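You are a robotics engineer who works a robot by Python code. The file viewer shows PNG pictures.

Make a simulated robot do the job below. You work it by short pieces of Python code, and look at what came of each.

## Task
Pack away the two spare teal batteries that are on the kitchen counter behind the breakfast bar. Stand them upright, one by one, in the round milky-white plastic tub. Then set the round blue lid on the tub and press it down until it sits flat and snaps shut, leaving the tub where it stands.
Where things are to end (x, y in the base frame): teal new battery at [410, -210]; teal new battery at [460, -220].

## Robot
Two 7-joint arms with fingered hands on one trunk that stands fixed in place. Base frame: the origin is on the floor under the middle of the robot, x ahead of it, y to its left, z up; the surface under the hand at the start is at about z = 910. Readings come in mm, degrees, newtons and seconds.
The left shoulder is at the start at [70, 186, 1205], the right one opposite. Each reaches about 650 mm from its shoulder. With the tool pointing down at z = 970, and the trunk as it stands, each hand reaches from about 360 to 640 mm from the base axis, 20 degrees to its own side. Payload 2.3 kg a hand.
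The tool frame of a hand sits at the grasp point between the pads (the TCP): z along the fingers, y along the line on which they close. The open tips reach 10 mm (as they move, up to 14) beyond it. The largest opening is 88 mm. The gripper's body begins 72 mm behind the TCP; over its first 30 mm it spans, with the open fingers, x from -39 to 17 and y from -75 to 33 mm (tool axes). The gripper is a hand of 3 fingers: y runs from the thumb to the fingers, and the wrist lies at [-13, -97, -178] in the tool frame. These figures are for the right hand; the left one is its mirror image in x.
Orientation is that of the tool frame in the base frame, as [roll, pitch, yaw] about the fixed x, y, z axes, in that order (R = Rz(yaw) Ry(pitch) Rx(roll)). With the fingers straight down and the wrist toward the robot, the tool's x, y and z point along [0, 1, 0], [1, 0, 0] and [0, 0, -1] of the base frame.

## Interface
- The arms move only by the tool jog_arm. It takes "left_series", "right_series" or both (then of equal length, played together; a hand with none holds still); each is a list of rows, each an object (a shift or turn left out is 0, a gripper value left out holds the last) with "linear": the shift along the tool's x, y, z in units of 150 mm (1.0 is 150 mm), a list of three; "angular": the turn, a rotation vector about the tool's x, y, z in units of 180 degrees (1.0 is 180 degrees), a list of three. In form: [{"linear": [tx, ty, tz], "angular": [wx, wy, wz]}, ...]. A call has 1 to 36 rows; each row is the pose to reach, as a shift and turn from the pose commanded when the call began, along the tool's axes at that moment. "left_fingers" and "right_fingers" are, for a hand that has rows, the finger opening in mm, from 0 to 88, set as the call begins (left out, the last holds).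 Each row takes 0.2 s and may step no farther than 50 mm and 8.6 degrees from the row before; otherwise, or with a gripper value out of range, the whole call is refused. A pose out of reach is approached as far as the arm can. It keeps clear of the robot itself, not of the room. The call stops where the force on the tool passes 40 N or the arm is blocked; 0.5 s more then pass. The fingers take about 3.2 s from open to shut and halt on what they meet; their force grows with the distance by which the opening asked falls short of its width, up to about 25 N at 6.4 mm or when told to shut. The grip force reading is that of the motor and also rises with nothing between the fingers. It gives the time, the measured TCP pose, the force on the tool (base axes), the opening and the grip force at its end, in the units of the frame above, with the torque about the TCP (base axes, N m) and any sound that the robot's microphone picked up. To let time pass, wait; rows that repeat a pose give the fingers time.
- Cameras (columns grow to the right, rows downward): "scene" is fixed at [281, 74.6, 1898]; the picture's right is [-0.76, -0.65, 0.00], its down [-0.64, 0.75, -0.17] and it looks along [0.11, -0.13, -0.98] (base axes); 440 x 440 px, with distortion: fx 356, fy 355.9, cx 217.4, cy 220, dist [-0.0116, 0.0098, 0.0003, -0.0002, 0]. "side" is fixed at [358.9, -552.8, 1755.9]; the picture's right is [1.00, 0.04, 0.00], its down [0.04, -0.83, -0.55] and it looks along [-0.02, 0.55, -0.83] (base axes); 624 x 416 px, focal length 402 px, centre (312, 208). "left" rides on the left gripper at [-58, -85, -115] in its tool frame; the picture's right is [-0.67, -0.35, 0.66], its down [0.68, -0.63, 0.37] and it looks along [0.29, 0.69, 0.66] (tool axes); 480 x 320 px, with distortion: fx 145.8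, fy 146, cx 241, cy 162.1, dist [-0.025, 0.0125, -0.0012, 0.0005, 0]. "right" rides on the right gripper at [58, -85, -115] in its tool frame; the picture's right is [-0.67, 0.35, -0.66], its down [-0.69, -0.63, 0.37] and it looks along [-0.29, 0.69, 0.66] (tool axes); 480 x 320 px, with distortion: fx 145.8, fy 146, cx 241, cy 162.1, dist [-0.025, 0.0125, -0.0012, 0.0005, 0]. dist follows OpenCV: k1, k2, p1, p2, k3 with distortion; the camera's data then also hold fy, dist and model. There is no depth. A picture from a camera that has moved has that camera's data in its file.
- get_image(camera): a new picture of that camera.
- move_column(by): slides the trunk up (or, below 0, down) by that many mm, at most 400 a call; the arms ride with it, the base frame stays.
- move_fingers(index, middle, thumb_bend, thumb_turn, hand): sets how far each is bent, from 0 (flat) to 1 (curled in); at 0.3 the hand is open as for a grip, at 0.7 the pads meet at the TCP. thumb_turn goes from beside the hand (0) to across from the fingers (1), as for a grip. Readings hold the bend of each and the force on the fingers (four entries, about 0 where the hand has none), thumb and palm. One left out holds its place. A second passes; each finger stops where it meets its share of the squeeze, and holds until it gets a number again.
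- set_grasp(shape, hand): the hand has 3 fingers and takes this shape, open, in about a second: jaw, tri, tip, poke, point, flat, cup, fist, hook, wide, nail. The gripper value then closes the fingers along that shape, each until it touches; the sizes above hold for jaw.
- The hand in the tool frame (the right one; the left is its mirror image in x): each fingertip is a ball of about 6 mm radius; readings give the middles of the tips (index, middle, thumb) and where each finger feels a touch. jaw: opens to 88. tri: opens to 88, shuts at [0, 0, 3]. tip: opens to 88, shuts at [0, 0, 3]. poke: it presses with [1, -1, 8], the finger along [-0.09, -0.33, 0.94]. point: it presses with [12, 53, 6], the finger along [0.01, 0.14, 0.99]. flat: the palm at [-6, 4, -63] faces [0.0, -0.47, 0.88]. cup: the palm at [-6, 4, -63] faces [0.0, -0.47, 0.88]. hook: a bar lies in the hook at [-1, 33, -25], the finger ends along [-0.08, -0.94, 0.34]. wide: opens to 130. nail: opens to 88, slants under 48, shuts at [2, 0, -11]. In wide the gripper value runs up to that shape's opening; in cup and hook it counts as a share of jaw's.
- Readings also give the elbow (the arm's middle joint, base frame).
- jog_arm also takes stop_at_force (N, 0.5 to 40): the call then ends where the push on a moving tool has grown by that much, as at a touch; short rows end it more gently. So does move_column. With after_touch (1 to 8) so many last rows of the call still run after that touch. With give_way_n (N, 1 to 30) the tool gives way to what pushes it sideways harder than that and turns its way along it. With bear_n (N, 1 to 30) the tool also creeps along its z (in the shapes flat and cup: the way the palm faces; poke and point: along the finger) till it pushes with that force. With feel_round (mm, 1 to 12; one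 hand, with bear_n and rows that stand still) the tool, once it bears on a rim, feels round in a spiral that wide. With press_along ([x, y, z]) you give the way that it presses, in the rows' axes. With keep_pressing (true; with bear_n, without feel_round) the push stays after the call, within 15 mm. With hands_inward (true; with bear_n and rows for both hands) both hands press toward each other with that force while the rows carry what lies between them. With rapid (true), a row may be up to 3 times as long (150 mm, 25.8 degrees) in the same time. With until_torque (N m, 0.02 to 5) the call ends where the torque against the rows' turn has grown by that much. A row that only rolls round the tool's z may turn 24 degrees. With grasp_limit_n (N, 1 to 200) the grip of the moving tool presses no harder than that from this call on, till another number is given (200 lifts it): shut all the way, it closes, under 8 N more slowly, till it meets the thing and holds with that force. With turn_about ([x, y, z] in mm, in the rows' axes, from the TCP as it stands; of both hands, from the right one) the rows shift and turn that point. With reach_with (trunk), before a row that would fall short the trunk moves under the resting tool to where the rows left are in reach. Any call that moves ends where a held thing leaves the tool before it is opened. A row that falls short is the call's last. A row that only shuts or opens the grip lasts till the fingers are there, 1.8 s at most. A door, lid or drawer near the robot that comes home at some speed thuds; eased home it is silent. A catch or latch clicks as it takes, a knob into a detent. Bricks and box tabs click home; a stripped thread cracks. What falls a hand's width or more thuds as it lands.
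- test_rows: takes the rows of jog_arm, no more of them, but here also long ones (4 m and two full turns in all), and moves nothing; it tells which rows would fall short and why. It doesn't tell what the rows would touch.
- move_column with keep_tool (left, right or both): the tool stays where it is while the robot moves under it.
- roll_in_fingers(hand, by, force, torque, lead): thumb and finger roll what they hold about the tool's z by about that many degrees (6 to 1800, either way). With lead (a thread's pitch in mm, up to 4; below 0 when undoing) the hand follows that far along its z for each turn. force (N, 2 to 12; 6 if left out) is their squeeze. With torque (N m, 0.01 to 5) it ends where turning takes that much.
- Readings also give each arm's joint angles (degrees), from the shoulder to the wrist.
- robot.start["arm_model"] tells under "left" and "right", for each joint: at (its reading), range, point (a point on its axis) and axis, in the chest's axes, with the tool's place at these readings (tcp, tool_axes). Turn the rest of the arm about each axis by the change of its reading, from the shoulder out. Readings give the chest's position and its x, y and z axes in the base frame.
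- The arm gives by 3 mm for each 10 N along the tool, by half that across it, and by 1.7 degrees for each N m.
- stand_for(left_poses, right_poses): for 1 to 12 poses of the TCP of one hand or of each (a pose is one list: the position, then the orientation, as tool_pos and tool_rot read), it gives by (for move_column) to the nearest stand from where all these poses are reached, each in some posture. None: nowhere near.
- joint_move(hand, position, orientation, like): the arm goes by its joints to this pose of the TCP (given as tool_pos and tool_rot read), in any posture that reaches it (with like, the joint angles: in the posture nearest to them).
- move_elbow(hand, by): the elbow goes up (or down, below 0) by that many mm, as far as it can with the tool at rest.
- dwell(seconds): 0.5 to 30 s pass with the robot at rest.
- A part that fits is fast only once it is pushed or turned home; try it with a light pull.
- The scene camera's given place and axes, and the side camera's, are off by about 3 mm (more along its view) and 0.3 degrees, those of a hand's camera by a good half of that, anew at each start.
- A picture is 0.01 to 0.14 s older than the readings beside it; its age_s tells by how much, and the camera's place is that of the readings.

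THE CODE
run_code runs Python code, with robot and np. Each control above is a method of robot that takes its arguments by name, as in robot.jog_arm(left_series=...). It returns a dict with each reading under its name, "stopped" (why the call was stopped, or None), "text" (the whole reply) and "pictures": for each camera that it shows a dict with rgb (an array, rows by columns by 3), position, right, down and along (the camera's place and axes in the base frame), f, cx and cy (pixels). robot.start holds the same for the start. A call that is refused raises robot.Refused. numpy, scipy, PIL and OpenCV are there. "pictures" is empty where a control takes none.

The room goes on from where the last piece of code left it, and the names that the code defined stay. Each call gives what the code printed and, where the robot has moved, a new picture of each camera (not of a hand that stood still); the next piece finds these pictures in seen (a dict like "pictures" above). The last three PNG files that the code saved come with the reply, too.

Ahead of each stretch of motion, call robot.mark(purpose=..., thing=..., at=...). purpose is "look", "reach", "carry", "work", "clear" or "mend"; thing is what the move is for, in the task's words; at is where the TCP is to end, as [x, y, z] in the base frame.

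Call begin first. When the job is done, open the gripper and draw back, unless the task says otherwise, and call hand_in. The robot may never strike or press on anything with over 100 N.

Request:
begin()

```text
The code runs in /workdir/runs/start0.
clock: 0.0
left_tool_pos: [436.5, -15.0, 1231.3]
left_tool_rot: [-179.9, -0.1, 90.0]
left_force: [-0.3, 0.3, 0.4]
left_wrist_torque: [-0.02, 0.02, 0.01]
left_grip_width: 87.6
left_grip_force: 0.0
left_shape: jaw
left_bend: [0.3, 0.3, 0.3, 0.97]
left_finger forces: [0.0, 0.1, 0.0, 0.0, 0.1, 0.1]
left_fingertips: [[-5.2, 49.1, 1.8], [9.5, 50.0, 3.6], [0.8, -50.4, 1.5]]
left_joint angles: [137.3, 3.8, 74.9, 71.6, 104.4, 79.8, -114.8]
left_elbow: [232.1, 179.7, 1369.0]
right_tool_pos: [315.2, -327.7, 1267.3]
right_tool_rot: [-179.8, 0.0, 90.1]
right_force: [0.3, -0.4, -0.1]
right_wrist_torque: [0.03, 0.02, 0.01]
right_grip_width: 87.5
right_grip_force: 0.1
right_shape: jaw
right_bend: [0.3, 0.3, 0.3, 0.97]
right_finger forces: [0.0, 0.1, 0.0, 0.1, 0.0, 0.1]
right_fingertips: [[5.7, 49.2, 2.1], [-9.0, 50.2, 2.4], [0.1, -49.8, 1.1]]
right_joint angles: [167.8, -15.2, -67.8, 99.7, -128.0, 76.6, 107.9]
right_elbow: [127.4, -146.6, 1424.9]
trunk travel left (down, up): [-763.0, 77.0]
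chest position: [5.0, -2.0, 1206.4]
chest axes: [[1.0, 0.0004, -0.0039], [-0.0004, 1.0, 0.0014], [0.0039, -0.0014, 1.0]]
at 0 s; pictures: scene, right, left, side
```

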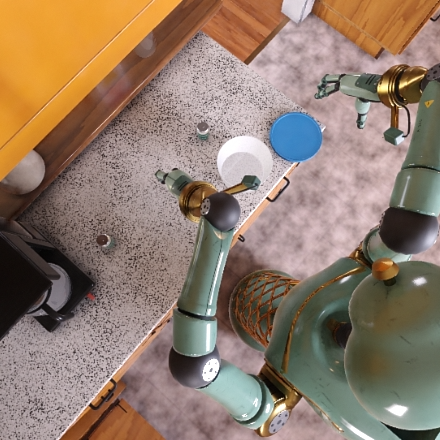

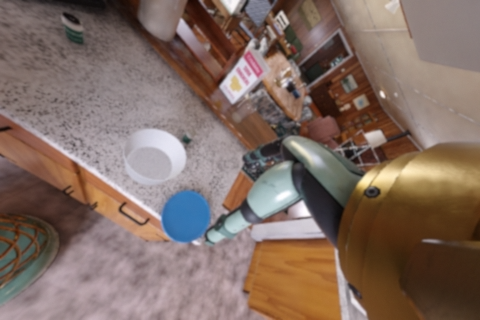

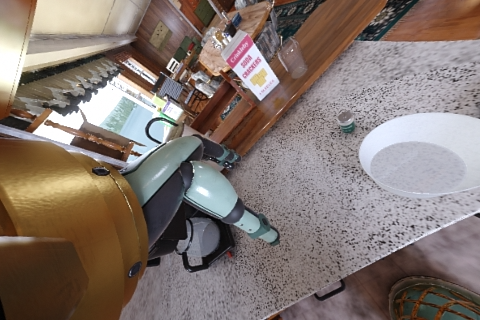

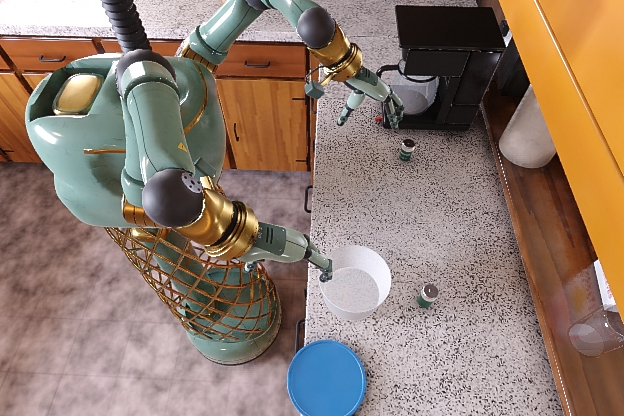

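```python
from PIL import Image
import cv2, json
print(robot.start.keys())
P=robot.start['pictures']
for k,v in P.items():
    print(k,{a:b for a,b in v.items() if a!='rgb'})
print(robot.start['arm_model'])
def crop(p,box,s,name):
    im=Image.fromarray(np.asarray(p['rgb']).astype(np.uint8)).crop(box)
    im=im.resize((im.width*s,im.height*s),Image.BICUBIC); im.save(name)
crop(P['scene'],(180,95,340,215),7,'a.png')
crop(P['side'],(270,230,460,416),6,'b.png')
crop(P['side'],(360,100,460,190),8,'c.png')
```

```text
dict_keys(['stopped', 'text', 'clock', 'left_tool_pos', 'left_tool_rot', 'left_force', 'left_wrist_torque', 'left_grip_width', 'left_grip_force', 'left_shape', 'left_bend', 'left_finger forces', 'left_fingertips', 'left_joint angles', 'left_elbow', 'right_tool_pos', 'right_tool_rot', 'right_force', 'right_wrist_torque', 'right_grip_width', 'right_grip_force', 'right_shape', 'right_bend', 'right_finger forces', 'right_fingertips', 'right_joint angles', 'right_elbow', 'trunk travel left (down, up)', 'chest position', 'chest axes', 'pictures', 'arm_model'])
scene {'position': array([ 281. ,   74.6, 1898. ]), 'right': array([-0.761 , -0.6488,  0.    ]), 'down': array([-0.6388,  0.7492, -0.1748]), 'along': array([ 0.1134, -0.133 , -0.9846]), 'f': 356.0, 'cx': 217.4, 'cy': 220.0, 'fy': 355.9, 'dist': array([-0.0116,  0.0098,  0.0003, -0.0002,  0.    ]), 'model': 'radial', 'age_s': 0.107}
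right {'position': array([ 230.1, -271.4, 1381.6]), 'right': array([ 0.3492, -0.6702,  0.6549]), 'down': array([-0.6287, -0.6858, -0.3665]), 'along': array([ 0.6947, -0.2838, -0.6609]), 'f': 145.8, 'cx': 241.0, 'cy': 162.1, 'fy': 146.0, 'dist': array([-0.025 ,  0.0125, -0.0012,  0.0005,  0.    ]), 'model': 'radial', 'age_s': 0.03}
left {'position': array([ 352.6,  -73.3, 1346.6]), 'right': array([-0.3506, -0.6688, -0.6555]), 'down': array([-0.6303,  0.6862, -0.363 ]), 'along': array([ 0.6927,  0.2858, -0.6621]), 'f': 145.8, 'cx': 241.0, 'cy': 162.1, 'fy': 146.0, 'dist': array([-0.025 ,  0.0125, -0.0012,  0.0005,  0.    ]), 'model': 'radial', 'age_s': 0.019}
side {'position': array([ 358.9, -552.8, 1755.9]), 'right': array([0.999 , 0.0443, 0.    ]), 'down': array([ 0.0369, -0.833 , -0.5521]), 'along': array([-0.0244,  0.5515, -0.8338]), 'f': 401.7, 'cx': 312.0, 'cy': 208.0, 'age_s': 0.104}
{'left': {'at': [137.35, 3.79, 74.89, 71.61, 104.4, 79.8, -114.8], 'range': [[-66.0, 170.0], [-23.0, 147.0], [-147.0, 147.0], [2.0, 144.0], [-164.0, 164.0], [-115.0, 115.0], [-172.0, 172.0]], 'point': [[65.3, 133.9, -0.2], [65.3, 187.6, -0.3], [111.5, 192.2, 50.3], [224.8, 180.8, 165.3], [267.2, 128.9, 189.8], [329.8, 0.7, 205.8], [363.2, 0.6, 162.1]], 'axis': [[0.0, -1.0, 0.0014], [-0.7381, 0.001, 0.6747], [-0.6732, -0.0672, -0.7364], [0.701, 0.2592, -0.6644], [-0.4359, 0.893, -0.1115], [0.7211, 0.4207, 0.5505], [-0.6072, 0.0011, 0.7945]], 'slides': [False, False, False, False, False, False, False], 'tcp': [427.9, -12.3, 28.7], 'tool_axes': [[-0.0004, 1.0, -0.0017], [1.0, 0.0004, 0.0068], [0.0068, -0.0017, -1.0]]}, 'right': {'at': [167.84, -15.15, -67.82, 99.67, -127.98, 76.57, 107.94], 'range': [[-66.0, 170.0], [-23.0, 147.0], [-147.0, 147.0], [2.0, 144.0], [-164.0, 164.0], [-115.0, 115.0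], [-172.0, 172.0]], 'point': [[65.3, -130.5, 0.2], [65.3, -184.2, 0.2], [79.0, -166.2, 65.0], [120.7, -144.7, 219.9], [152.5, -204.7, 241.9], [207.0, -337.6, 241.8], [240.4, -337.6, 198.1]], 'axis': [[0.0, -1.0, 0.0014], [0.9784, -0.0003, -0.2068], [0.1997, 0.2628, 0.944], [0.8856, 0.3639, -0.2886], [0.3799, -0.925, -0.0009], [0.7556, 0.3098, 0.5771], [0.6072, -0.001, -0.7945]], 'slides': [False, False, False, False, False, False, False], 'tcp': [305.1, -325.1, 64.6], 'tool_axes': [[-0.0008, 1.0, -0.0019], [1.0, 0.0008, 0.0068], [0.0068, -0.0019, -1.0]]}}
at 0 s; pictures: a.png, b.png, c.png
```

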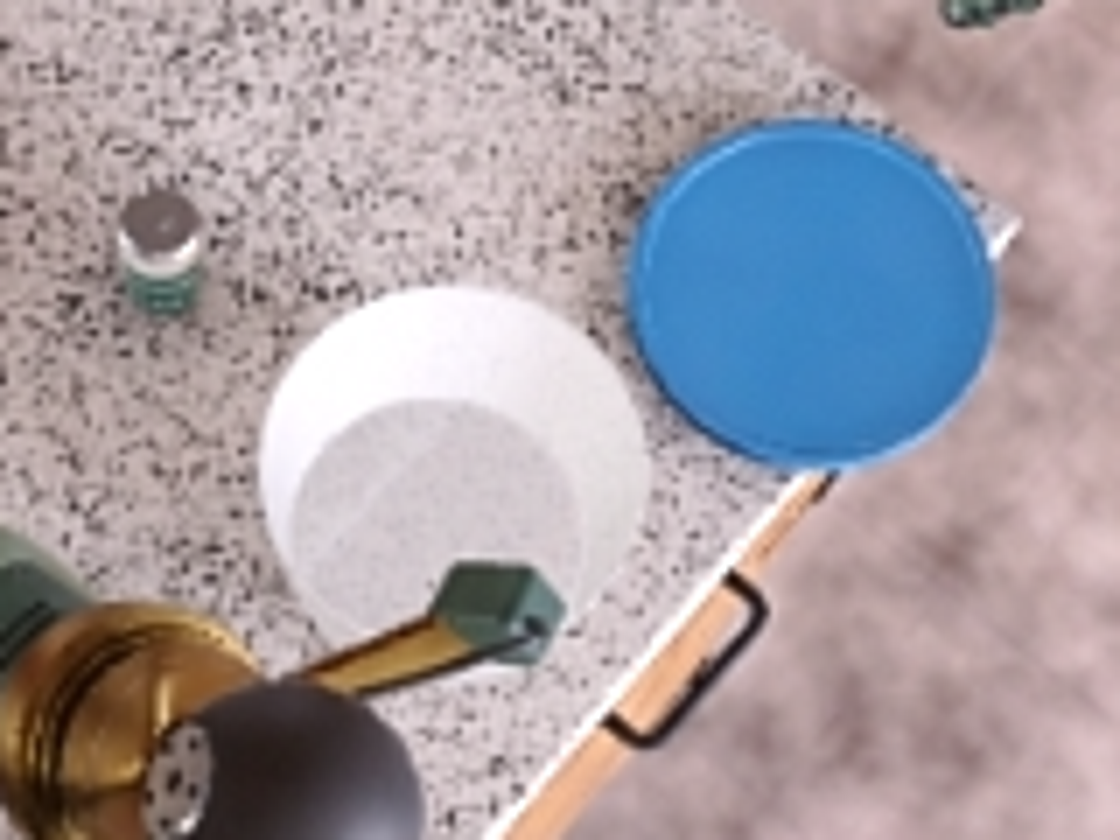

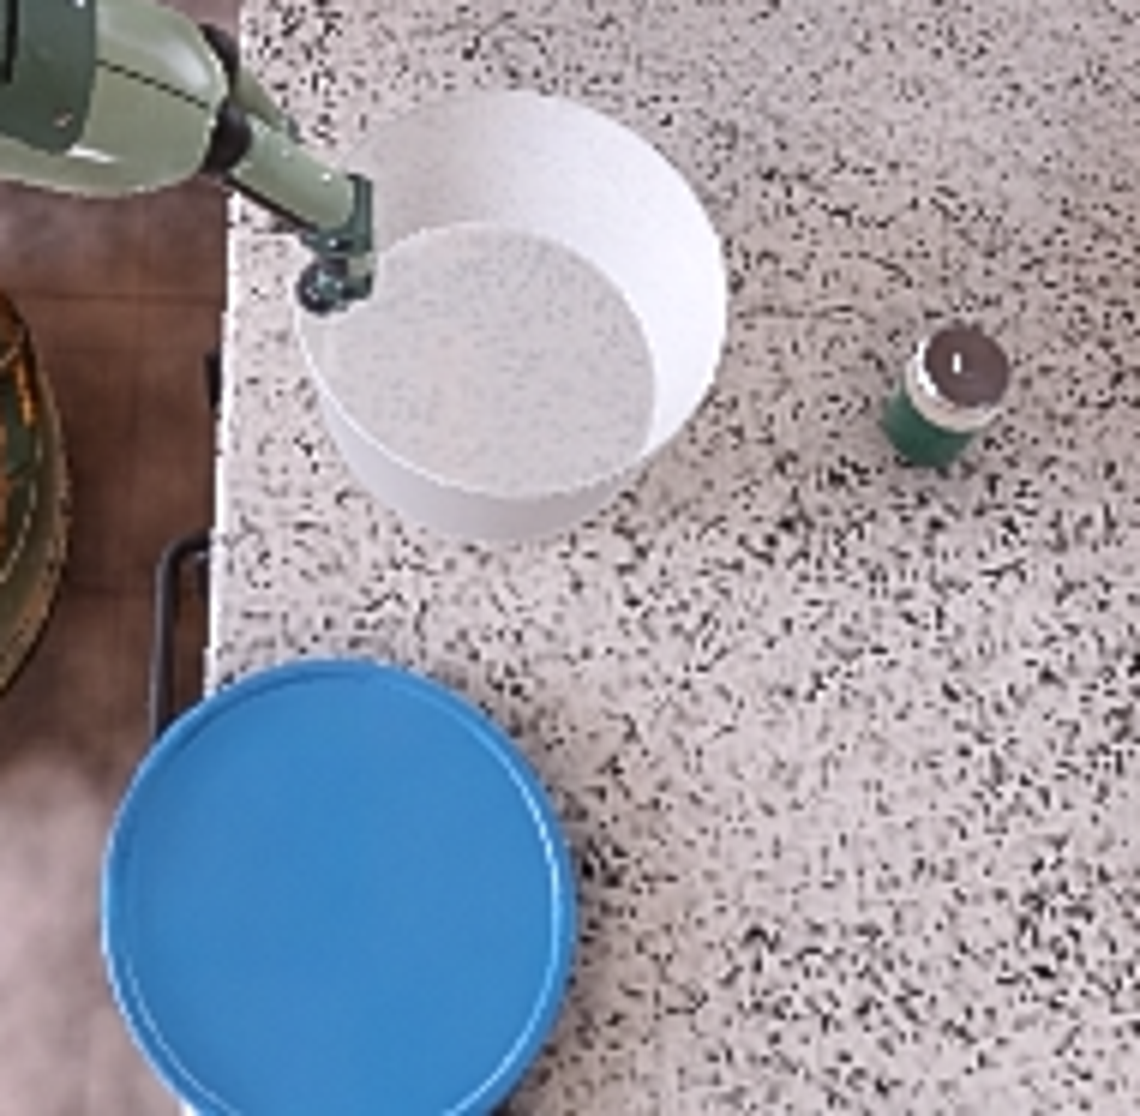

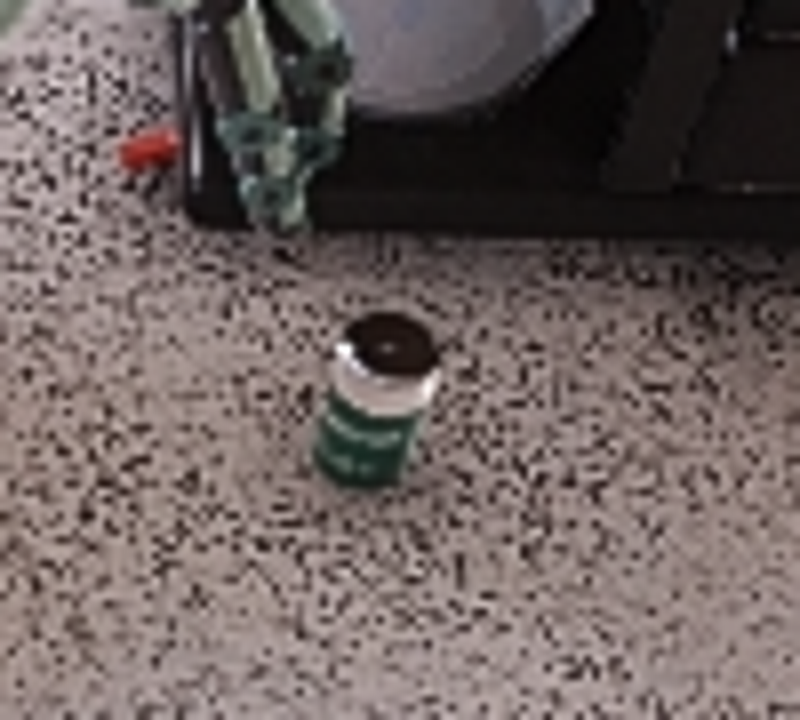

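```python
from scipy.spatial.transform import Rotation as Rot, Slerp
from scipy.optimize import least_squares
def camR(p):
    M=np.array([p['right'],p['down'],p['along']],float)
    U,S,Vt=np.linalg.svd(M); return U@Vt
def K(p): return np.array([[p['f'],0,p['cx']],[0,p.get('fy',p['f']),p['cy']],[0,0,1.]])
def D(p): return np.array(p.get('dist',np.zeros(5)),float)
def proj(p,X):
    X=np.atleast_2d(np.array(X,float))
    Xc=(X-p['position'])@camR(p).T
    uv,_=cv2.projectPoints(Xc.reshape(-1,1,3),np.zeros(3),np.zeros(3),K(p),D(p))
    return uv.reshape(-1,2)
def ray(p,uv):
    x=cv2.undistortPoints(np.array(uv,float).reshape(1,1,2),K(p),D(p)).ravel()
    d=camR(p).T@np.array([x[0],x[1],1]); return d/np.linalg.norm(d)
def onz(p,uv,z):
    d=ray(p,uv); return p['position']+d*(z-p['position'][2])/d[2]
def tri(obs):
    A=np.zeros((3,3));b=np.zeros(3)
    for p,uv in obs:
        d=ray(p,uv);M=np.eye(3)-np.outer(d,d);A+=M;b+=M@p['position']
    X=np.linalg.solve(A,b)
    return X,[np.round(proj(p,X)[0]-uv,2) for p,uv in obs]
np.set_printoptions(precision=2,suppress=True)
def c2(x,y,x0,y0,s): return np.array([x0+x/s-0.5,y0+y/s-0.5])
sc,sd=P['scene'],P['side']
print('bat R top',tri([(sc,c2(160,220,180,95,7)),(sd,c2(966,365,270,230,6))]))
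print('lid',tri([(sc,c2(812,293,180,95,7)),(sd,c2(341,905,270,230,6))]))
print('tub rim',tri([(sc,c2(455,477,180,95,7)),(sd,c2(512,293,270,230,6))]))
print('tub bottom',tri([(sc,c2(438,540,180,95,7)),(sd,c2(490,375,270,230,6))]))
r=robot.get_image(camera='scene'); print(r.keys(), r['text'])
def avg(cam,n=8):
    ims=[]
    for i in range(n):
        p=robot.get_image(camera=cam)['pictures'][cam]; ims.append(np.array(p['rgb'],float))
    q=dict(p); q['rgb']=np.mean(ims,0); return q
A0={c:avg(c,6) for c in ['scene','side','left','right']}
crop(A0['scene'],(60,200,160,310),8,'a.png')
crop(A0['left'],(300,80,480,220),6,'b.png')
crop(A0['right'],(40,0,240,260),4,'c.png')
```

```text
bat R top (array([ 590.76, -225.77,  970.15]), [array([0.35, 0.3 ]), array([ 0.62, -0.08])])
lid (array([ 381.14, -398.22,  911.02]), [array([0.26, 0.17]), array([ 0.45, -0.04])])
tub rim (array([ 431.91, -214.  ,  987.74]), [array([-0.03, -0.02]), array([-0.05,  0.  ])])
tub bottom (array([ 431.62, -212.94,  910.92]), [array([0.25, 0.18]), array([ 0.4 , -0.04])])
dict_keys(['stopped', 'text', 'taken', 'pictures']) taken
at 0 s; pictures: a.png, b.png, c.png
```

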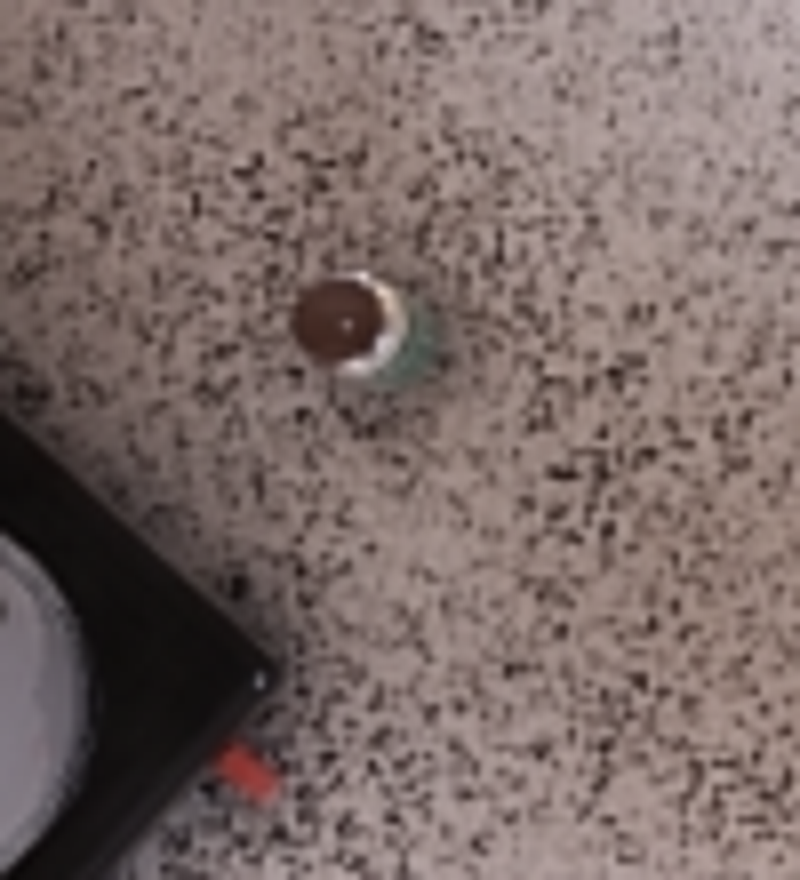

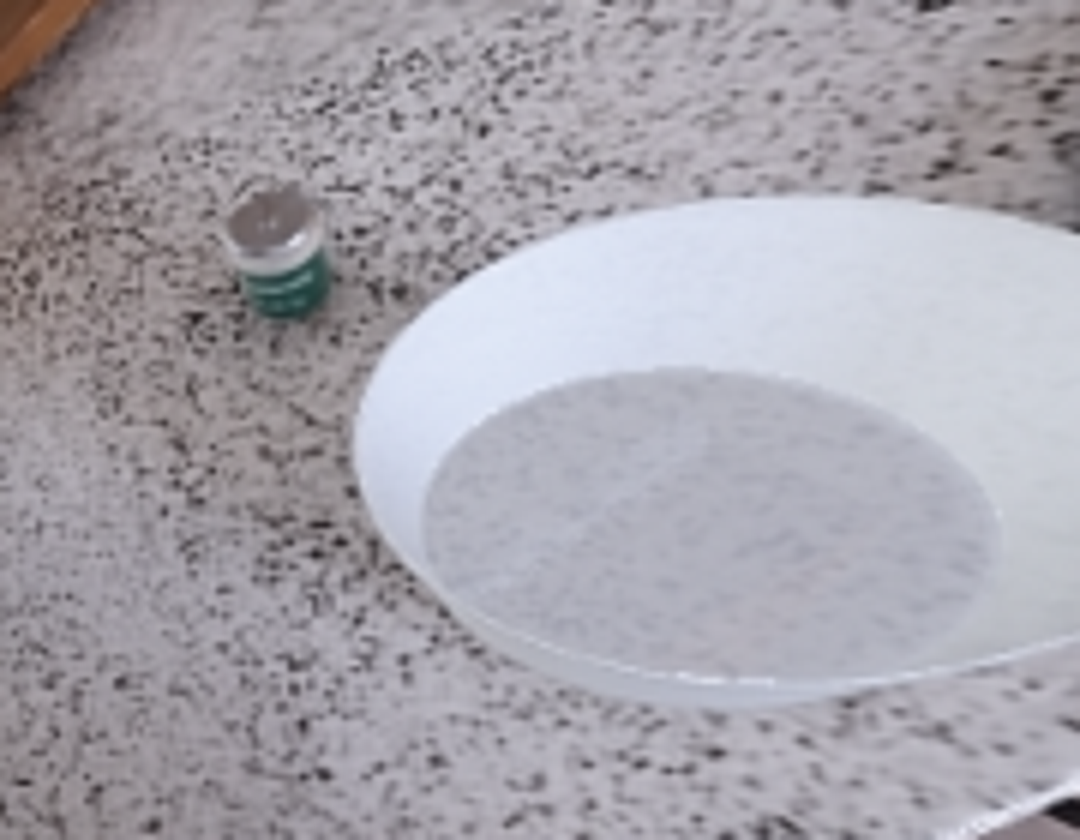

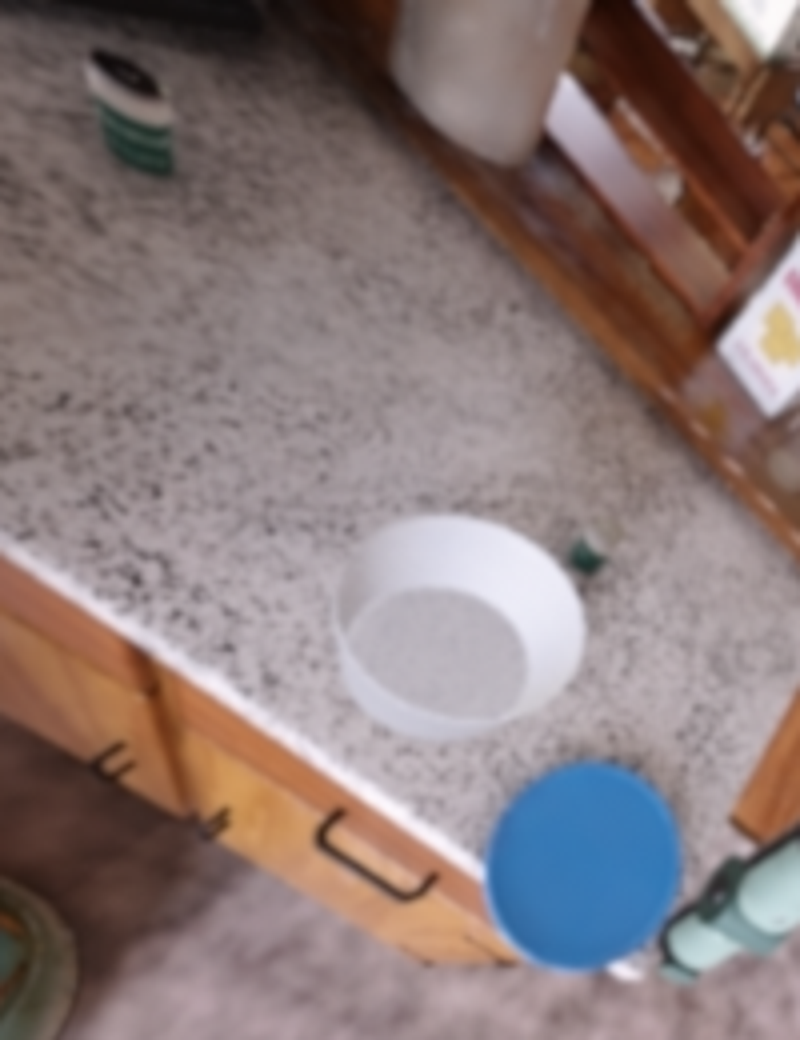

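```python
sc,sd,lf,rt=[A0[c] for c in ['scene','side','left','right']]
print('bat L top',tri([(sc,c2(338,320,60,200,8)),(sd,c2(390,343,360,100,8))]))
print('bat L top3',tri([(sc,c2(338,320,60,200,8)),(sd,c2(390,343,360,100,8)),(rt,c2(124,73,40,0,4))]))
print('bat R top',tri([(sc,c2(160,220,180,95,7)),(sd,c2(966,365,270,230,6)),(lf,c2(270,220,300,80,6))]))
def circ(c,r,n=90,R=np.eye(3)):
    t=np.linspace(0,2*np.pi,n); return np.array(c)+np.c_[r*np.cos(t),r*np.sin(t),0*t]@R.T
def fitcirc(obs,x0):
    def res(x):
        out=[]
        for p,pts in obs:
            uv=proj(p,circ(x[:3],x[3],721))
            for q in pts:
                i=np.argmin(np.linalg.norm(uv[:-1]-q,axis=1)); t=uv[i+1]-uv[i]; t/=np.linalg.norm(t)
                out.append(t[0]*(q-uv[i])[1]-t[1]*(q-uv[i])[0])
        return np.array(out)
    s=least_squares(res,x0,diff_step=1e-4,loss='soft_l1',f_scale=0.4); return s.x,np.std(s.fun)
from scipy.ndimage import map_coordinates,gaussian_filter
def edgepts(p,c,r,feat,w=3,n=72,thr=0,sign=-1,R=np.eye(3)):
    F=feat(np.array(p['rgb'],float))
    uv=proj(p,circ(c,r,n+1,R)); cc=uv[:-1].mean(0); pts=[]
    for i in range(n):
        t=uv[i+1]-uv[i-1 if i else -2]; nn=np.array([t[1],-t[0]]);nn/=np.linalg.norm(nn)
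        if nn@(uv[i]-cc)<0: nn=-nn
        s=np.arange(-w,w+.01,.1); q=uv[i]+s[:,None]*nn
        if q[:,0].min()<1 or q[:,1].min()<1 or q[:,0].max()>F.shape[1]-2 or q[:,1].max()>F.shape[0]-2: continue
        v=map_coordinates(F,[q[:,1],q[:,0]],order=3); g=sign*np.gradient(v,.1)
        j=np.argmax(g)
        if g[j]>thr and 2<j<len(s)-3: pts.append(q[j])
    return np.array(pts)
blue=lambda a:(a[...,2]-a[...,0])
obs=[(p,edgepts(p,[381,-398,912],76,blue,w=4,thr=20)) for p in (sc,sd,rt)]
print('lid',fitcirc(obs,[381,-398,912,76]),fitcirc(obs[:2],[381,-398,912,76]))
from PIL import ImageDraw
def over(p,box,s,name,curves=[],pts=[]):
    im=Image.fromarray(np.clip(p['rgb'],0,255).astype(np.uint8)).crop(box)
    im=im.resize((im.width*s,im.height*s),Image.BICUBIC); d=ImageDraw.Draw(im)
    for C in curves:
        for u in (proj(p,C)+.5-box[:2])*s: d.ellipse([u[0]-1,u[1]-1,u[0]+1,u[1]+1],fill=(255,0,0))
    for u in pts:
        u=(np.array(u)+.5-box[:2])*s; d.ellipse([u[0]-1.5,u[1]-1.5,u[0]+1.5,u[1]+1.5],fill=(0,255,0))
    if name: im.save(name)
    return im
rimobs=[(sc,[c2(x,y,180,95,7) for x,y in [(258,470),(275,400),(330,325),(400,290),(450,286),(520,298),(590,345),(640,420),(652,480),(635,560),(285,570),(320,620)]]),
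(sd,[c2(x,y,270,230,6) for x,y in [(510,90),(600,110),(680,170),(720,250),(727,300),(700,400),(640,462),(570,490),(510,496),(440,483),(370,445),(320,380),(297,310),(380,130),(440,100)]]),
(lf,[c2(x,y,300,80,6) for x,y in [(355,440),(375,365),(450,290),(550,237),(700,202),(830,195),(950,205),(1050,228),(400,545),(480,612),(600,662),(750,683),(900,676),(1040,645)]]),
(rt,[c2(x,y,40,0,4) for x,y in [(333,600),(365,540),(440,514),(520,533),(570,580),(585,635),(560,692),(480,722),(400,702),(350,655)]])]
print('rim',fitcirc(rimobs,[432,-214,987,75]),fitcirc(rimobs[:2],[432,-214,987,75]),fitcirc(rimobs[2:],[432,-214,987,75]))
botobs=[(sc,[c2(x,y,180,95,7) for x,y in [(292,530),(310,470),(370,413),(440,398),(510,415),(565,470),(585,540)]]),
(sd,[c2(x,y,270,230,6) for x,y in [(400,243),(490,221),(570,240),(635,305),(655,380),(648,440)]]),
(lf,[c2(x,y,300,80,6) for x,y in [(422,520),(450,450),(540,392),(680,367),(820,390),(950,455),(1000,540),(975,615),(920,660)]]),
(rt,[c2(x,y,40,0,4) for x,y in [(348,640),(375,600),(430,586),(490,605),(527,660),(520,705)]])]
print('bot',fitcirc(botobs,[432,-214,912,62]),fitcirc(botobs[:2],[432,-214,912,62]),fitcirc(botobs[2:],[432,-214,912,62]))
for z in (905,910):
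  print('edge',z,[onz(sd,c2(x,y,270,230,6),z) for x,y in [(240,0),(222,350),(204,690),(181,1110)]],[onz(sc,c2(x,y,180,95,7),z) for x,y in [(487,838),(800,478),(1020,220),(740,10)]])
x=fitcirc(rimobs,[432,-214,987,75])[0]; xb=fitcirc(botobs,[432,-214,912,62])[0]; xl=fitcirc(obs,[381,-398,912,76])[0]
cv=[circ(x[:3],x[3]),circ(xb[:3],xb[3]),circ(xl[:3],xl[3])]
over(sc,(180,95,340,215),7,'a.png',cv,obs[0][1]);over(sd,(270,230,460,416),6,'b.png',cv,obs[1][1]);over(rt,(100,110,240,260),7,'c.png',cv,obs[2][1])
```

```text
bat L top (array([582.18, 185.37, 970.71]), [array([0.81, 0.6 ]), array([ 1.  , -0.22])])
bat L top3 (array([583.39, 185.71, 967.1 ]), [array([0.83, 0.56]), array([1.17, 0.64]), array([-1.19, -1.38])])
bat R top (array([ 590.77, -225.69,  969.61]), [array([0.33, 0.4 ]), array([ 0.56, -0.01]), array([-0.06, -0.11])])
lid (array([ 380.27, -397.24,  917.65,   76.7 ]), np.float64(0.6825580542956445)) (array([ 379.74, -396.94,  914.6 ,   77.34]), np.float64(0.5339505904824173))
rim (array([ 432.33, -214.42,  996.23,   73.62]), np.float64(0.7023131514596195)) (array([ 431.31, -212.9 ,  993.7 ,   74.48]), np.float64(0.48109622746136044)) (array([ 433.67, -215.78,  993.03,   74.13]), np.float64(0.5371484666238466))
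bot (array([ 431.2 , -213.61,  913.4 ,   61.16]), np.float64(0.7406205374121876)) (array([ 432.05, -212.72,  915.74,   60.1 ]), np.float64(0.2292570627372069)) (array([ 432.97, -216.43,  904.67,   62.6 ]), np.float64(0.5678822952227348))
edge 905 [array([330.64, -53.44, 905.  ]), array([ 331.15, -205.26,  905.  ]), array([ 331.39, -329.92,  905.  ]), array([ 331.4 , -459.95,  905.  ])] [array([ 337.73, -130.65,  905.  ]), array([ 335.78, -333.35,  905.  ]), array([ 335.7 , -484.55,  905.  ]), array([ 486.69, -482.98,  905.  ])]
edge 910 [array([330.81, -56.37, 910.  ]), array([ 331.31, -207.3 ,  910.  ]), array([ 331.55, -331.23,  910.  ]), array([ 331.56, -460.49,  910.  ])] [array([ 337.44, -129.61,  910.  ]), array([ 335.51, -331.3 ,  910.  ]), array([ 335.43, -481.73,  910.  ]), array([ 485.65, -480.17,  910.  ])]
at 0 s; pictures: a.png, b.png, c.png
```

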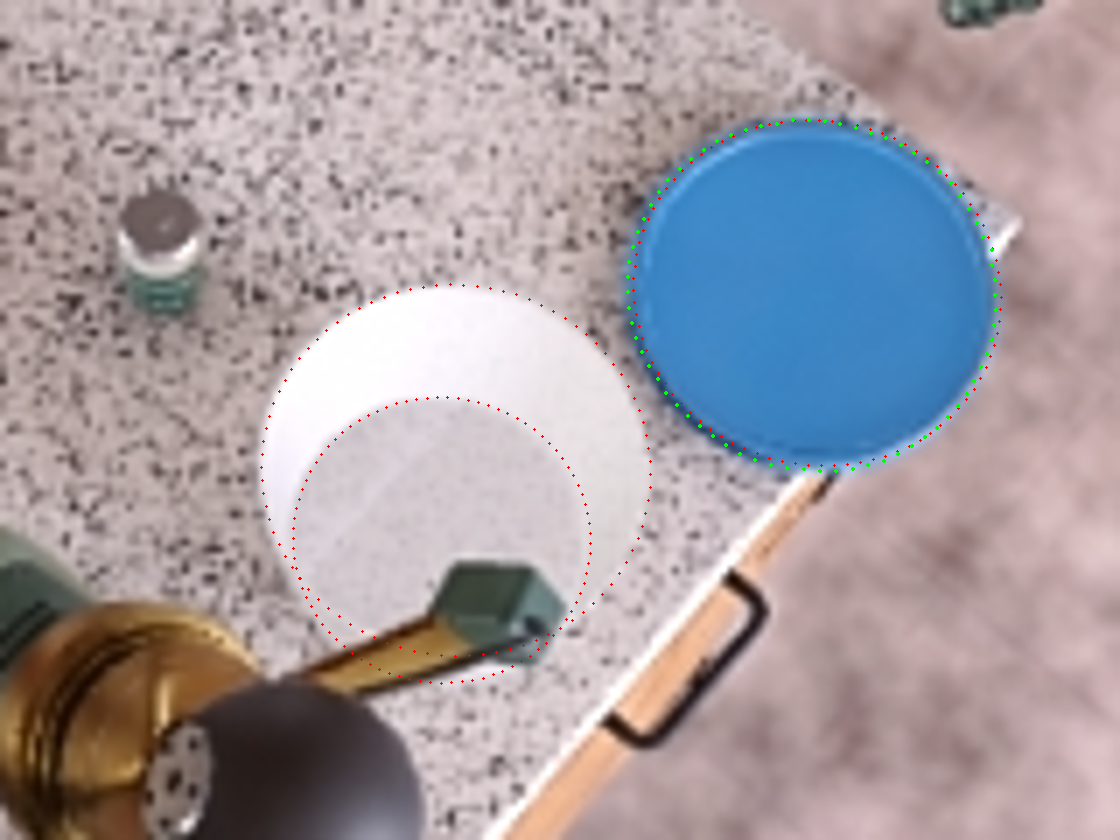

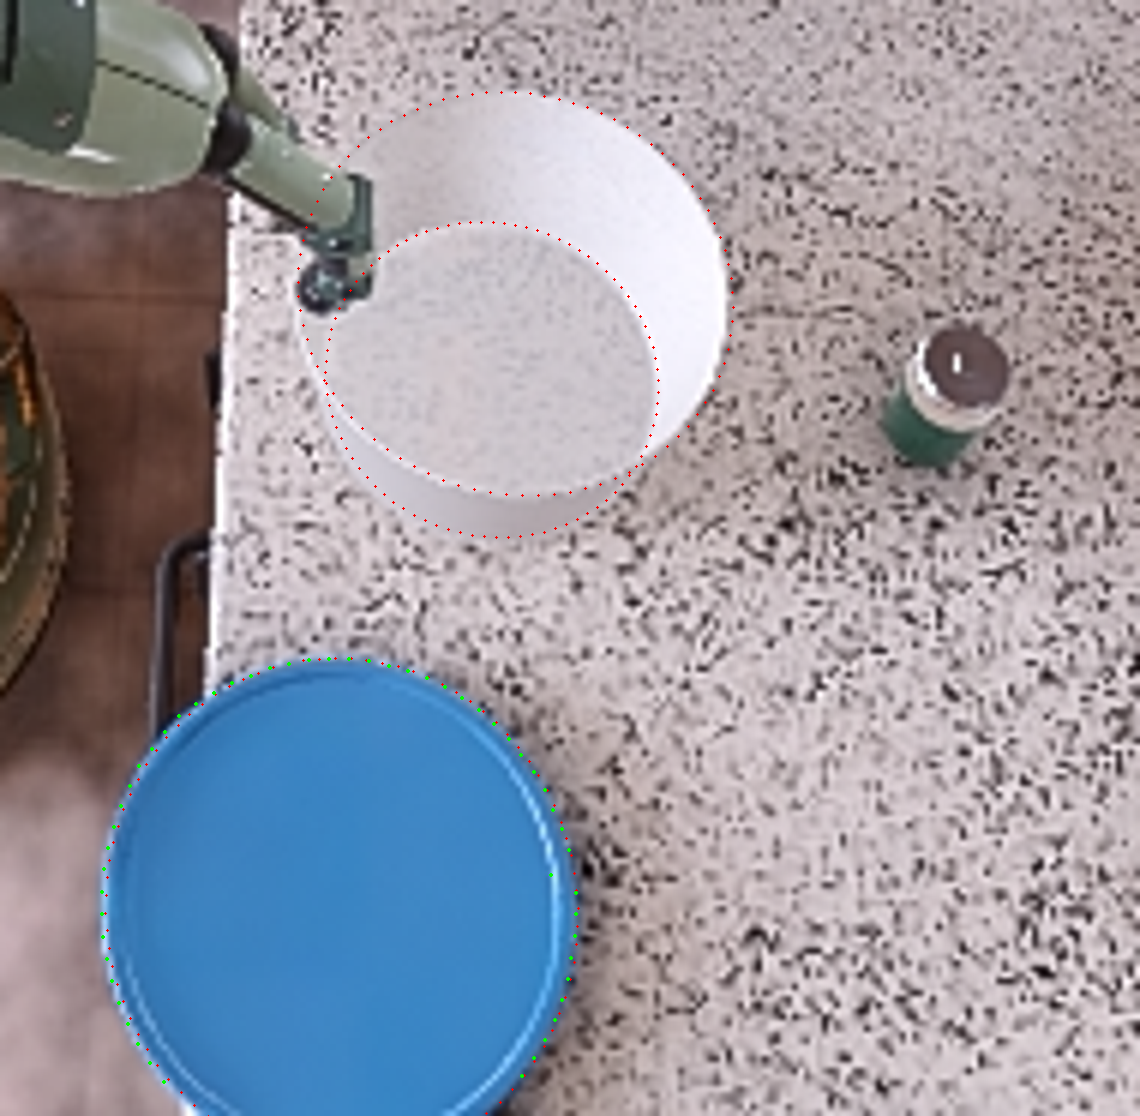

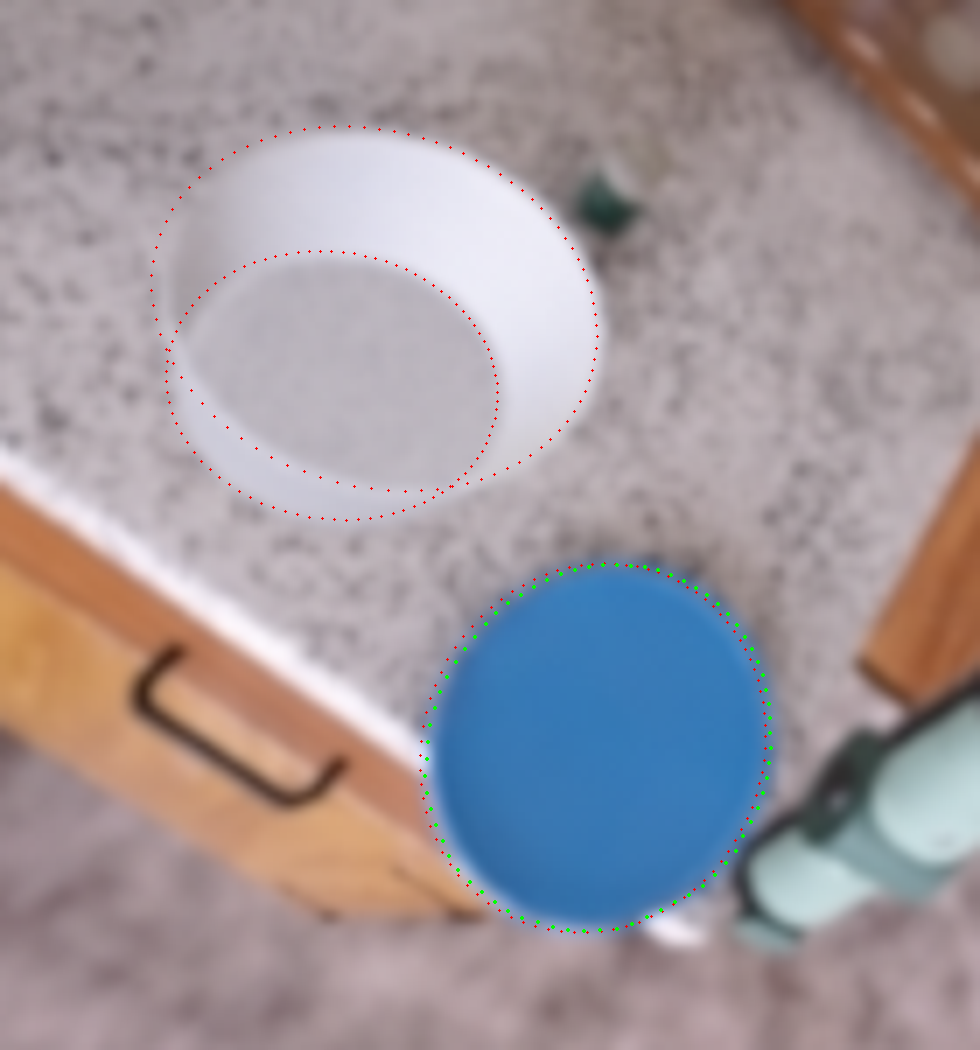

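```python
S=dict(robot.start)
def pose(h,s=None):
    s=s or S
    return np.array(s[h+'_tool_pos'],float),Rot.from_euler('xyz',s[h+'_tool_rot'],degrees=True).as_matrix()
def Rz(a): return Rot.from_euler('z',a,degrees=True).as_matrix()
def Ry(a): return Rot.from_euler('y',a,degrees=True).as_matrix()
def Rx(a): return Rot.from_euler('x',a,degrees=True).as_matrix()
RD=np.array([[0,1,0],[1,0,0],[0,0,-1.]]).T
def down(a): return Rz(a)@RD
def eul(R): return Rot.from_matrix(R).as_euler('xyz',degrees=True)
def rows(base,poses):
    p0,R0=base
    return [dict(linear=(R0.T@(np.array(p)-p0)/150).tolist(),angular=(Rot.from_matrix(R0.T@R).as_rotvec()/np.pi).tolist()) for p,R in poses]
def test(h,poses):
    return robot.test_rows(**{h+'_series':rows(pose(h),poses)})['text']
p,R=pose('left')
grid=[p+np.array([[0,y,z] for y in range(-80,81,2)])@R.T for z in (0,-36,-72)]+[p+np.array([[0,y,z] for z in range(-100,11,2)])@R.T for y in (-50,0,50)]
over(sd,(295,20,425,140),8,'a.png',grid)
for a in (-45,-55,-65,-75,-90):
    print(a,test('left',[([582,185,1030],down(0)),([582,185,957],down(0)),([582,185,1060],down(0)),([410,-210,1060],down(a)),([410,-210,959],down(a))]))
for a in (50,65,80):
    print(a,test('right',[([591,-226,1030],down(0)),([591,-226,957],down(0)),([591,-226,1060],down(0)),([460,-220,1060],down(a)),([460,-220,959],down(a))]))
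print(tri([(sc,c2(765,603,180,95,7)),(rt,c2(420,893,40,0,4))]),tri([(sc,c2(645,745,180,95,7)),(rt,c2(320,835,40,0,4)),(sd,c2(170,555,270,230,6))]))
```

```text
-45 left hand would fall short: row 4, 5 (row 4: joint 2 at its end (1 is at the shoulder); short by 14.0 mm and 2.0 degrees; no clear posture reaches the last pose from here; it does with the tool turned by [0.0, -15.0, 0.0] degrees about the base axes; with reach_with the robot looks for a place from which the rows are in reach)
left fingertips at the last pose, as now bent (base frame): [[441.0, -248.0, 957.0], [452.0, -239.0, 956.0], [375.0, -174.0, 958.0]]
-55 left hand would fall short: row 4, 5 (row 4: joint 2 at its end (1 is at the shoulder); short by 9.0 mm and 1.0 degrees; no clear posture reaches the last pose from here; it does with the tool turned by [-3.0, -15.0, 0.0] degrees about the base axes; with reach_with the robot looks for a place from which the rows are in reach)
left fingertips at the last pose, as now bent (base frame): [[434.0, -253.0, 957.0], [446.0, -246.0, 956.0], [381.0, -169.0, 958.0]]
-65 left hand would fall short: row 4, 5 (row 4: joint 7 at its end (1 is at the shoulder); short by 30.0 mm and 5.0 degrees; no clear posture reaches the last pose from here; it does with the tool turned by [-5.0, -14.0, 0.0] degrees about the base axes; with reach_with the robot looks for a place from which the rows are in reach)
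left fingertips at the last pose, as now bent (base frame): [[426.0, -256.0, 957.0], [439.0, -251.0, 956.0], [389.0, -164.0, 958.0]]
-75 left hand would fall short: row 4, 5 (row 4: joint 7 at its end (1 is at the shoulder); short by 92.0 mm and 16.0 degrees; no clear posture reaches the last pose from here; it does with the tool turned by [-7.0, -13.0, 0.0] degrees about the base axes; with reach_with the robot looks for a place from which the rows are in reach)
left fingertips at the last pose, as now bent (base frame): [[418.0, -258.0, 957.0], [432.0, -256.0, 956.0], [397.0, -161.0, 958.0]]
-90 left hand would fall short: row 4, 5 (row 4: joint 7 at its end (1 is at the shoulder); short by 186.0 mm and 39.0 degrees; no clear posture reaches the last pose from here; it does with the tool turned by [0.0, -30.0, 0.0] degrees about the base axes; with reach_with the robot looks for a place from which the rows are in reach)
left fingertips at the last pose, as now bent (base frame): [[405.0, -259.0, 957.0], [419.0, -260.0, 956.0], [410.0, -160.0, 958.0]]
50 every row is in reach
right fingertips at the last pose, as now bent (base frame): [[487.0, -179.0, 958.0], [499.0, -187.0, 957.0], [427.0, -258.0, 959.0]]
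65 every row is in reach
right fingertips at the last pose, as now bent (base frame): [[476.0, -173.0, 958.0], [489.0, -178.0, 957.0], [438.0, -265.0, 959.0]]
80 every row is in reach
right fingertips at the last pose, as now bent (base frame): [[463.0, -171.0, 958.0], [477.0, -172.0, 957.0], [451.0, -269.0, 959.0]]
(array([ 320.87, -329.2 ,  777.12]), [array([-0.47, -1.07]), array([-1.27,  0.67])]) (array([ 315.89, -241.39,  774.34]), [array([ 0.87, -0.26]), array([-1.7 ,  0.82]), array([ 2.33, -0.16])])
at 0 s; pictures: scene, side, a.png
```

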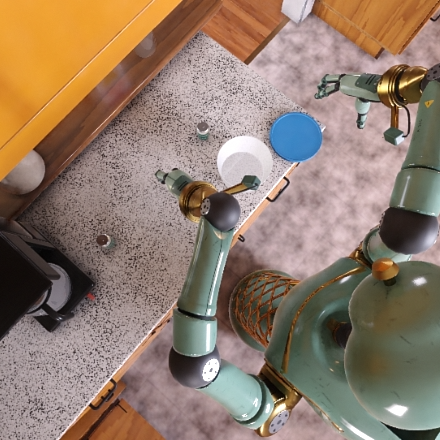

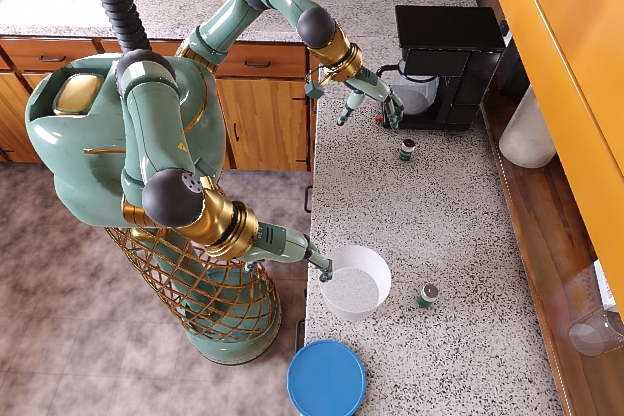

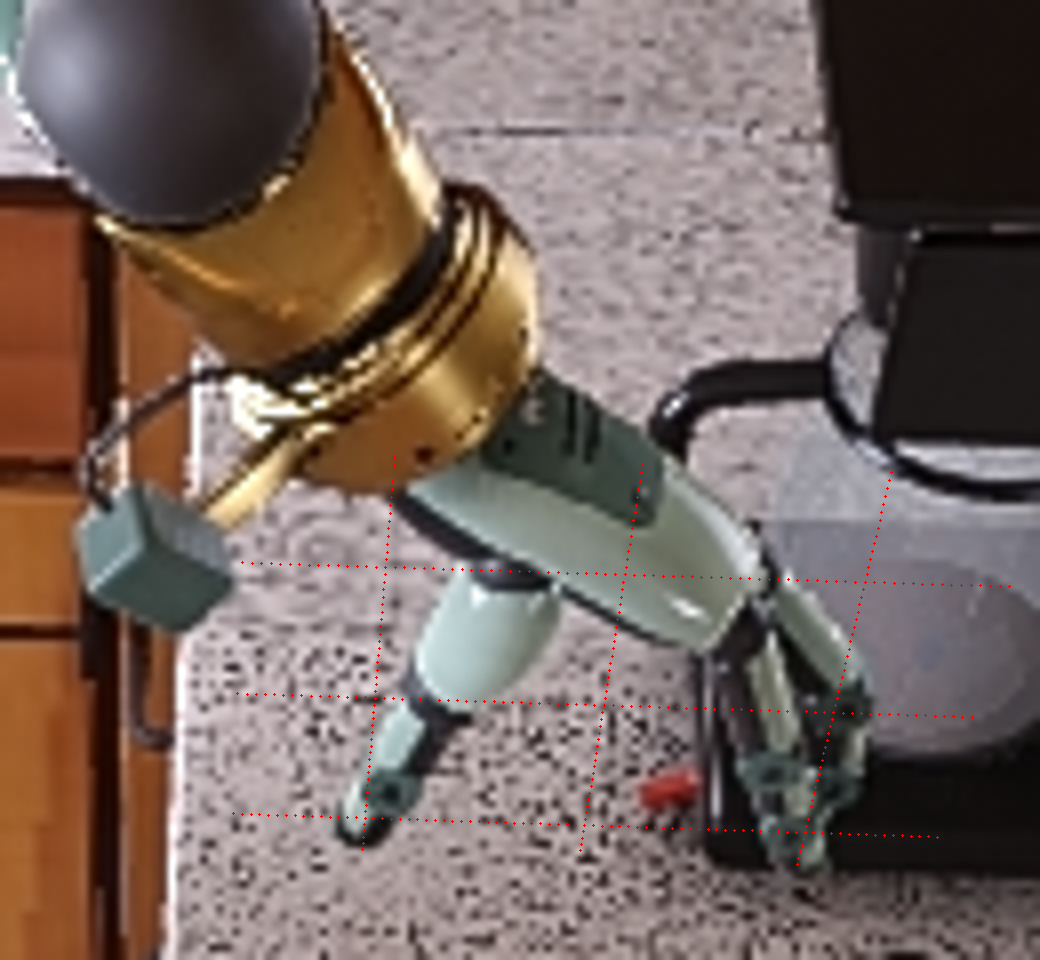

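```python
AM=robot.start['arm_model']
def fk(h,q,chest=None,full=False):
    m=AM[h]; R=np.eye(3); t=np.zeros(3); pts=[]
    for i in range(7):
        a=np.array(m['axis'][i]);a/=np.linalg.norm(a); pt=np.array(m['point'][i])
        pts.append(R@pt+t)
        Ri=Rot.from_rotvec(a*np.radians(q[i]-m['at'][i])).as_matrix()
        t=t+R@(pt-Ri@pt); R=R@Ri
    C=np.array(S['chest axes']).T; c=np.array(S['chest position']) if chest is None else np.array([5,-2,chest])
    p=C@(R@np.array(m['tcp'])+t)+c; Rt=C@R@np.array(m['tool_axes']).T
    if full: return p,Rt,np.array(pts)@C.T+c
    return p,Rt
print(fk('left',S['left_joint angles'],full=True))
def ik(h,p,R,q0,chest=None):
    lo,hi=np.array(AM[h]['range']).T
    def res(q):
        a,B=fk(h,q,chest); return np.r_[a-p,200*Rot.from_matrix(B@R.T).as_rotvec(),0.003*(q-q0)]
    s=least_squares(res,np.clip(q0,lo+1.1,hi-1.1),bounds=(lo+1,hi-1),max_nfev=60); return s.x,np.linalg.norm(s.fun[:6])
for a in (-30,-40,-50,-60,-75):
    r=robot.stand_for(left_poses=[[410,-210,959]+list(eul(down(a))),[410,-210,1055]+list(eul(down(a))),[582,185,957]+list(eul(down(0)))])
    r2=robot.stand_for(left_poses=[[410,-210,959]+list(eul(down(a)))])
    print(a,r['text'],'|',r2['text'])
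for ch in (1280,1206,1150,1100,1050):
  for a in (-40,-55,-70):
    for z in (1055,959):
        q,e=ik('left',np.array([410,-210,z]),down(a),np.array(S['left_joint angles']),ch)
        print(ch,a,z,q.round(),round(e,1),fk('left',q,ch,True)[2][3])
```

```text
(array([ 433.07,  -14.16, 1233.18]), array([[-0.,  1.,  0.],
       [ 1.,  0., -0.],
       [-0.,  0., -1.]]), array([[  70.25,  131.93, 1206.13],
       [  70.22,  185.63, 1206.11],
       [ 116.66,  190.19, 1256.49],
       [ 230.51,  178.7 , 1370.94],
       [ 273.06,  126.79, 1395.19],
       [ 335.8 ,   -1.39, 1410.76],
       [ 368.99,   -1.43, 1366.9 ]]))
-30 by: None | by: None
-40 by: None | by: None
-50 by: None | by: None
-60 by: None | by: None
-75 by: None | by: None
1280 -40 1055 [  79.  -22.   90.   55.   54.   57. -135.] 12.5 [ 270.39   78.63 1242.44]
1280 -40 959 [  61.  -22.   90.   47.   37.   46. -137.] 22.6 [ 248.43   78.62 1181.27]
1280 -55 1055 [  80.  -22.   90.   49.   68.   50. -159.] 8.2 [ 270.96   78.63 1245.68]
1280 -55 959 [  63.  -22.   90.   42.   54.   39. -162.] 19.8 [ 251.28   78.62 1186.62]
1280 -70 1055 [  89.  -21.   75.   52.   90.   39. -171.] 21.0 [ 275.85   83.06 1269.78]
1280 -70 959 [  73.  -22.   69.   44.   79.   28. -171.] 30.3 [ 263.22   80.08 1212.54]
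1206 -40 1055 [  95.  -22.   90.   56.   70.   60. -136.] 11.6 [ 273.08   78.63 1223.22]
1206 -40 959 [  75.  -22.   90.   54.   50.   55. -135.] 13.7 [ 266.86   78.63 1152.91]
1206 -55 1055 [  95.  -22.   90.   50.   82.   55. -159.] 7.2 [ 273.12   78.63 1222.77]
1206 -55 959 [  76.  -22.   90.   48.   64.   48. -159.] 9.7 [ 267.91   78.63 1156.98]
1206 -70 1055 [  96.  -19.   87.   54.   90.   50. -171.] 22.1 [ 278.04   89.36 1226.98]
1206 -70 959 [  86.  -22.   72.   50.   90.   36. -171.] 21.8 [ 273.62   80.12 1185.7 ]
1150 -40 1055 [ 106.  -22.   90.   53.   82.   62. -139.] 14.1 [ 265.81   78.63 1206.29]
1150 -40 959 [  87.  -22.   90.   56.   61.   59. -135.] 11.5 [ 273.46   78.63 1137.46]
1150 -55 1055 [ 105.  -22.   90.   47.   93.   58. -162.] 10.3 [ 266.68   78.63 1203.2 ]
1150 -55 959 [  87.  -22.   90.   50.   74.   53. -159.] 7.0 [ 273.55   78.63 1139.12]
1150 -70 1055 [ 101.  -19.   95.   53.   90.   58. -171.] 26.6 [ 275.04   90.42 1193.22]
1150 -70 959 [  92.  -20.   81.   53.   90.   44. -171.] 20.8 [ 277.81   86.69 1154.54]
1100 -40 1055 [ 115.  -22.   90.   50.   92.   63. -143.] 19.1 [ 254.56   78.62 1186.19]
1100 -40 959 [  97.  -22.   90.   56.   72.   61. -136.] 11.8 [ 272.32   78.63 1124.51]
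1100 -55 1055 [ 114.  -22.   90.   44.  103.   60. -165.] 16.1 [ 256.66   78.62 1181.56]
1100 -55 959 [  97.  -22.   90.   49.   84.   55. -160.] 7.5 [ 272.43   78.63 1123.55]
1100 -70 1055 [ 106.  -19.  102.   51.   90.   63. -171.] 33.4 [ 269.45   89.59 1162.91]
1100 -70 959 [  97.  -19.   88.   54.   90.   51. -171.] 22.7 [ 277.77   89.76 1124.99]
1050 -40 1055 [ 123.  -22.   90.   45.  101.   65. -148.] 27.1 [ 241.02   78.62 1160.55]
1050 -40 959 [ 107.  -22.   90.   53.   83.   62. -139.] 14.4 [ 265.05   78.63 1108.88]
1050 -55 1055 [ 121.  -22.   90.   39.  111.   63. -169.] 25.1 [ 244.34   78.62 1155.26]
1050 -55 959 [ 106.  -22.   90.   47.   94.   58. -162.] 10.7 [ 266.     78.63 1105.63]
1050 -70 1055 [ 111.  -20.  108.   48.   90.   68. -171.] 42.9 [ 261.49   88.3  1132.49]
1050 -70 959 [ 102.  -19.   96.   53.   90.   58. -171.] 27.0 [ 274.69   90.4  1094.79]
at 0 s; pictures: scene, side
```

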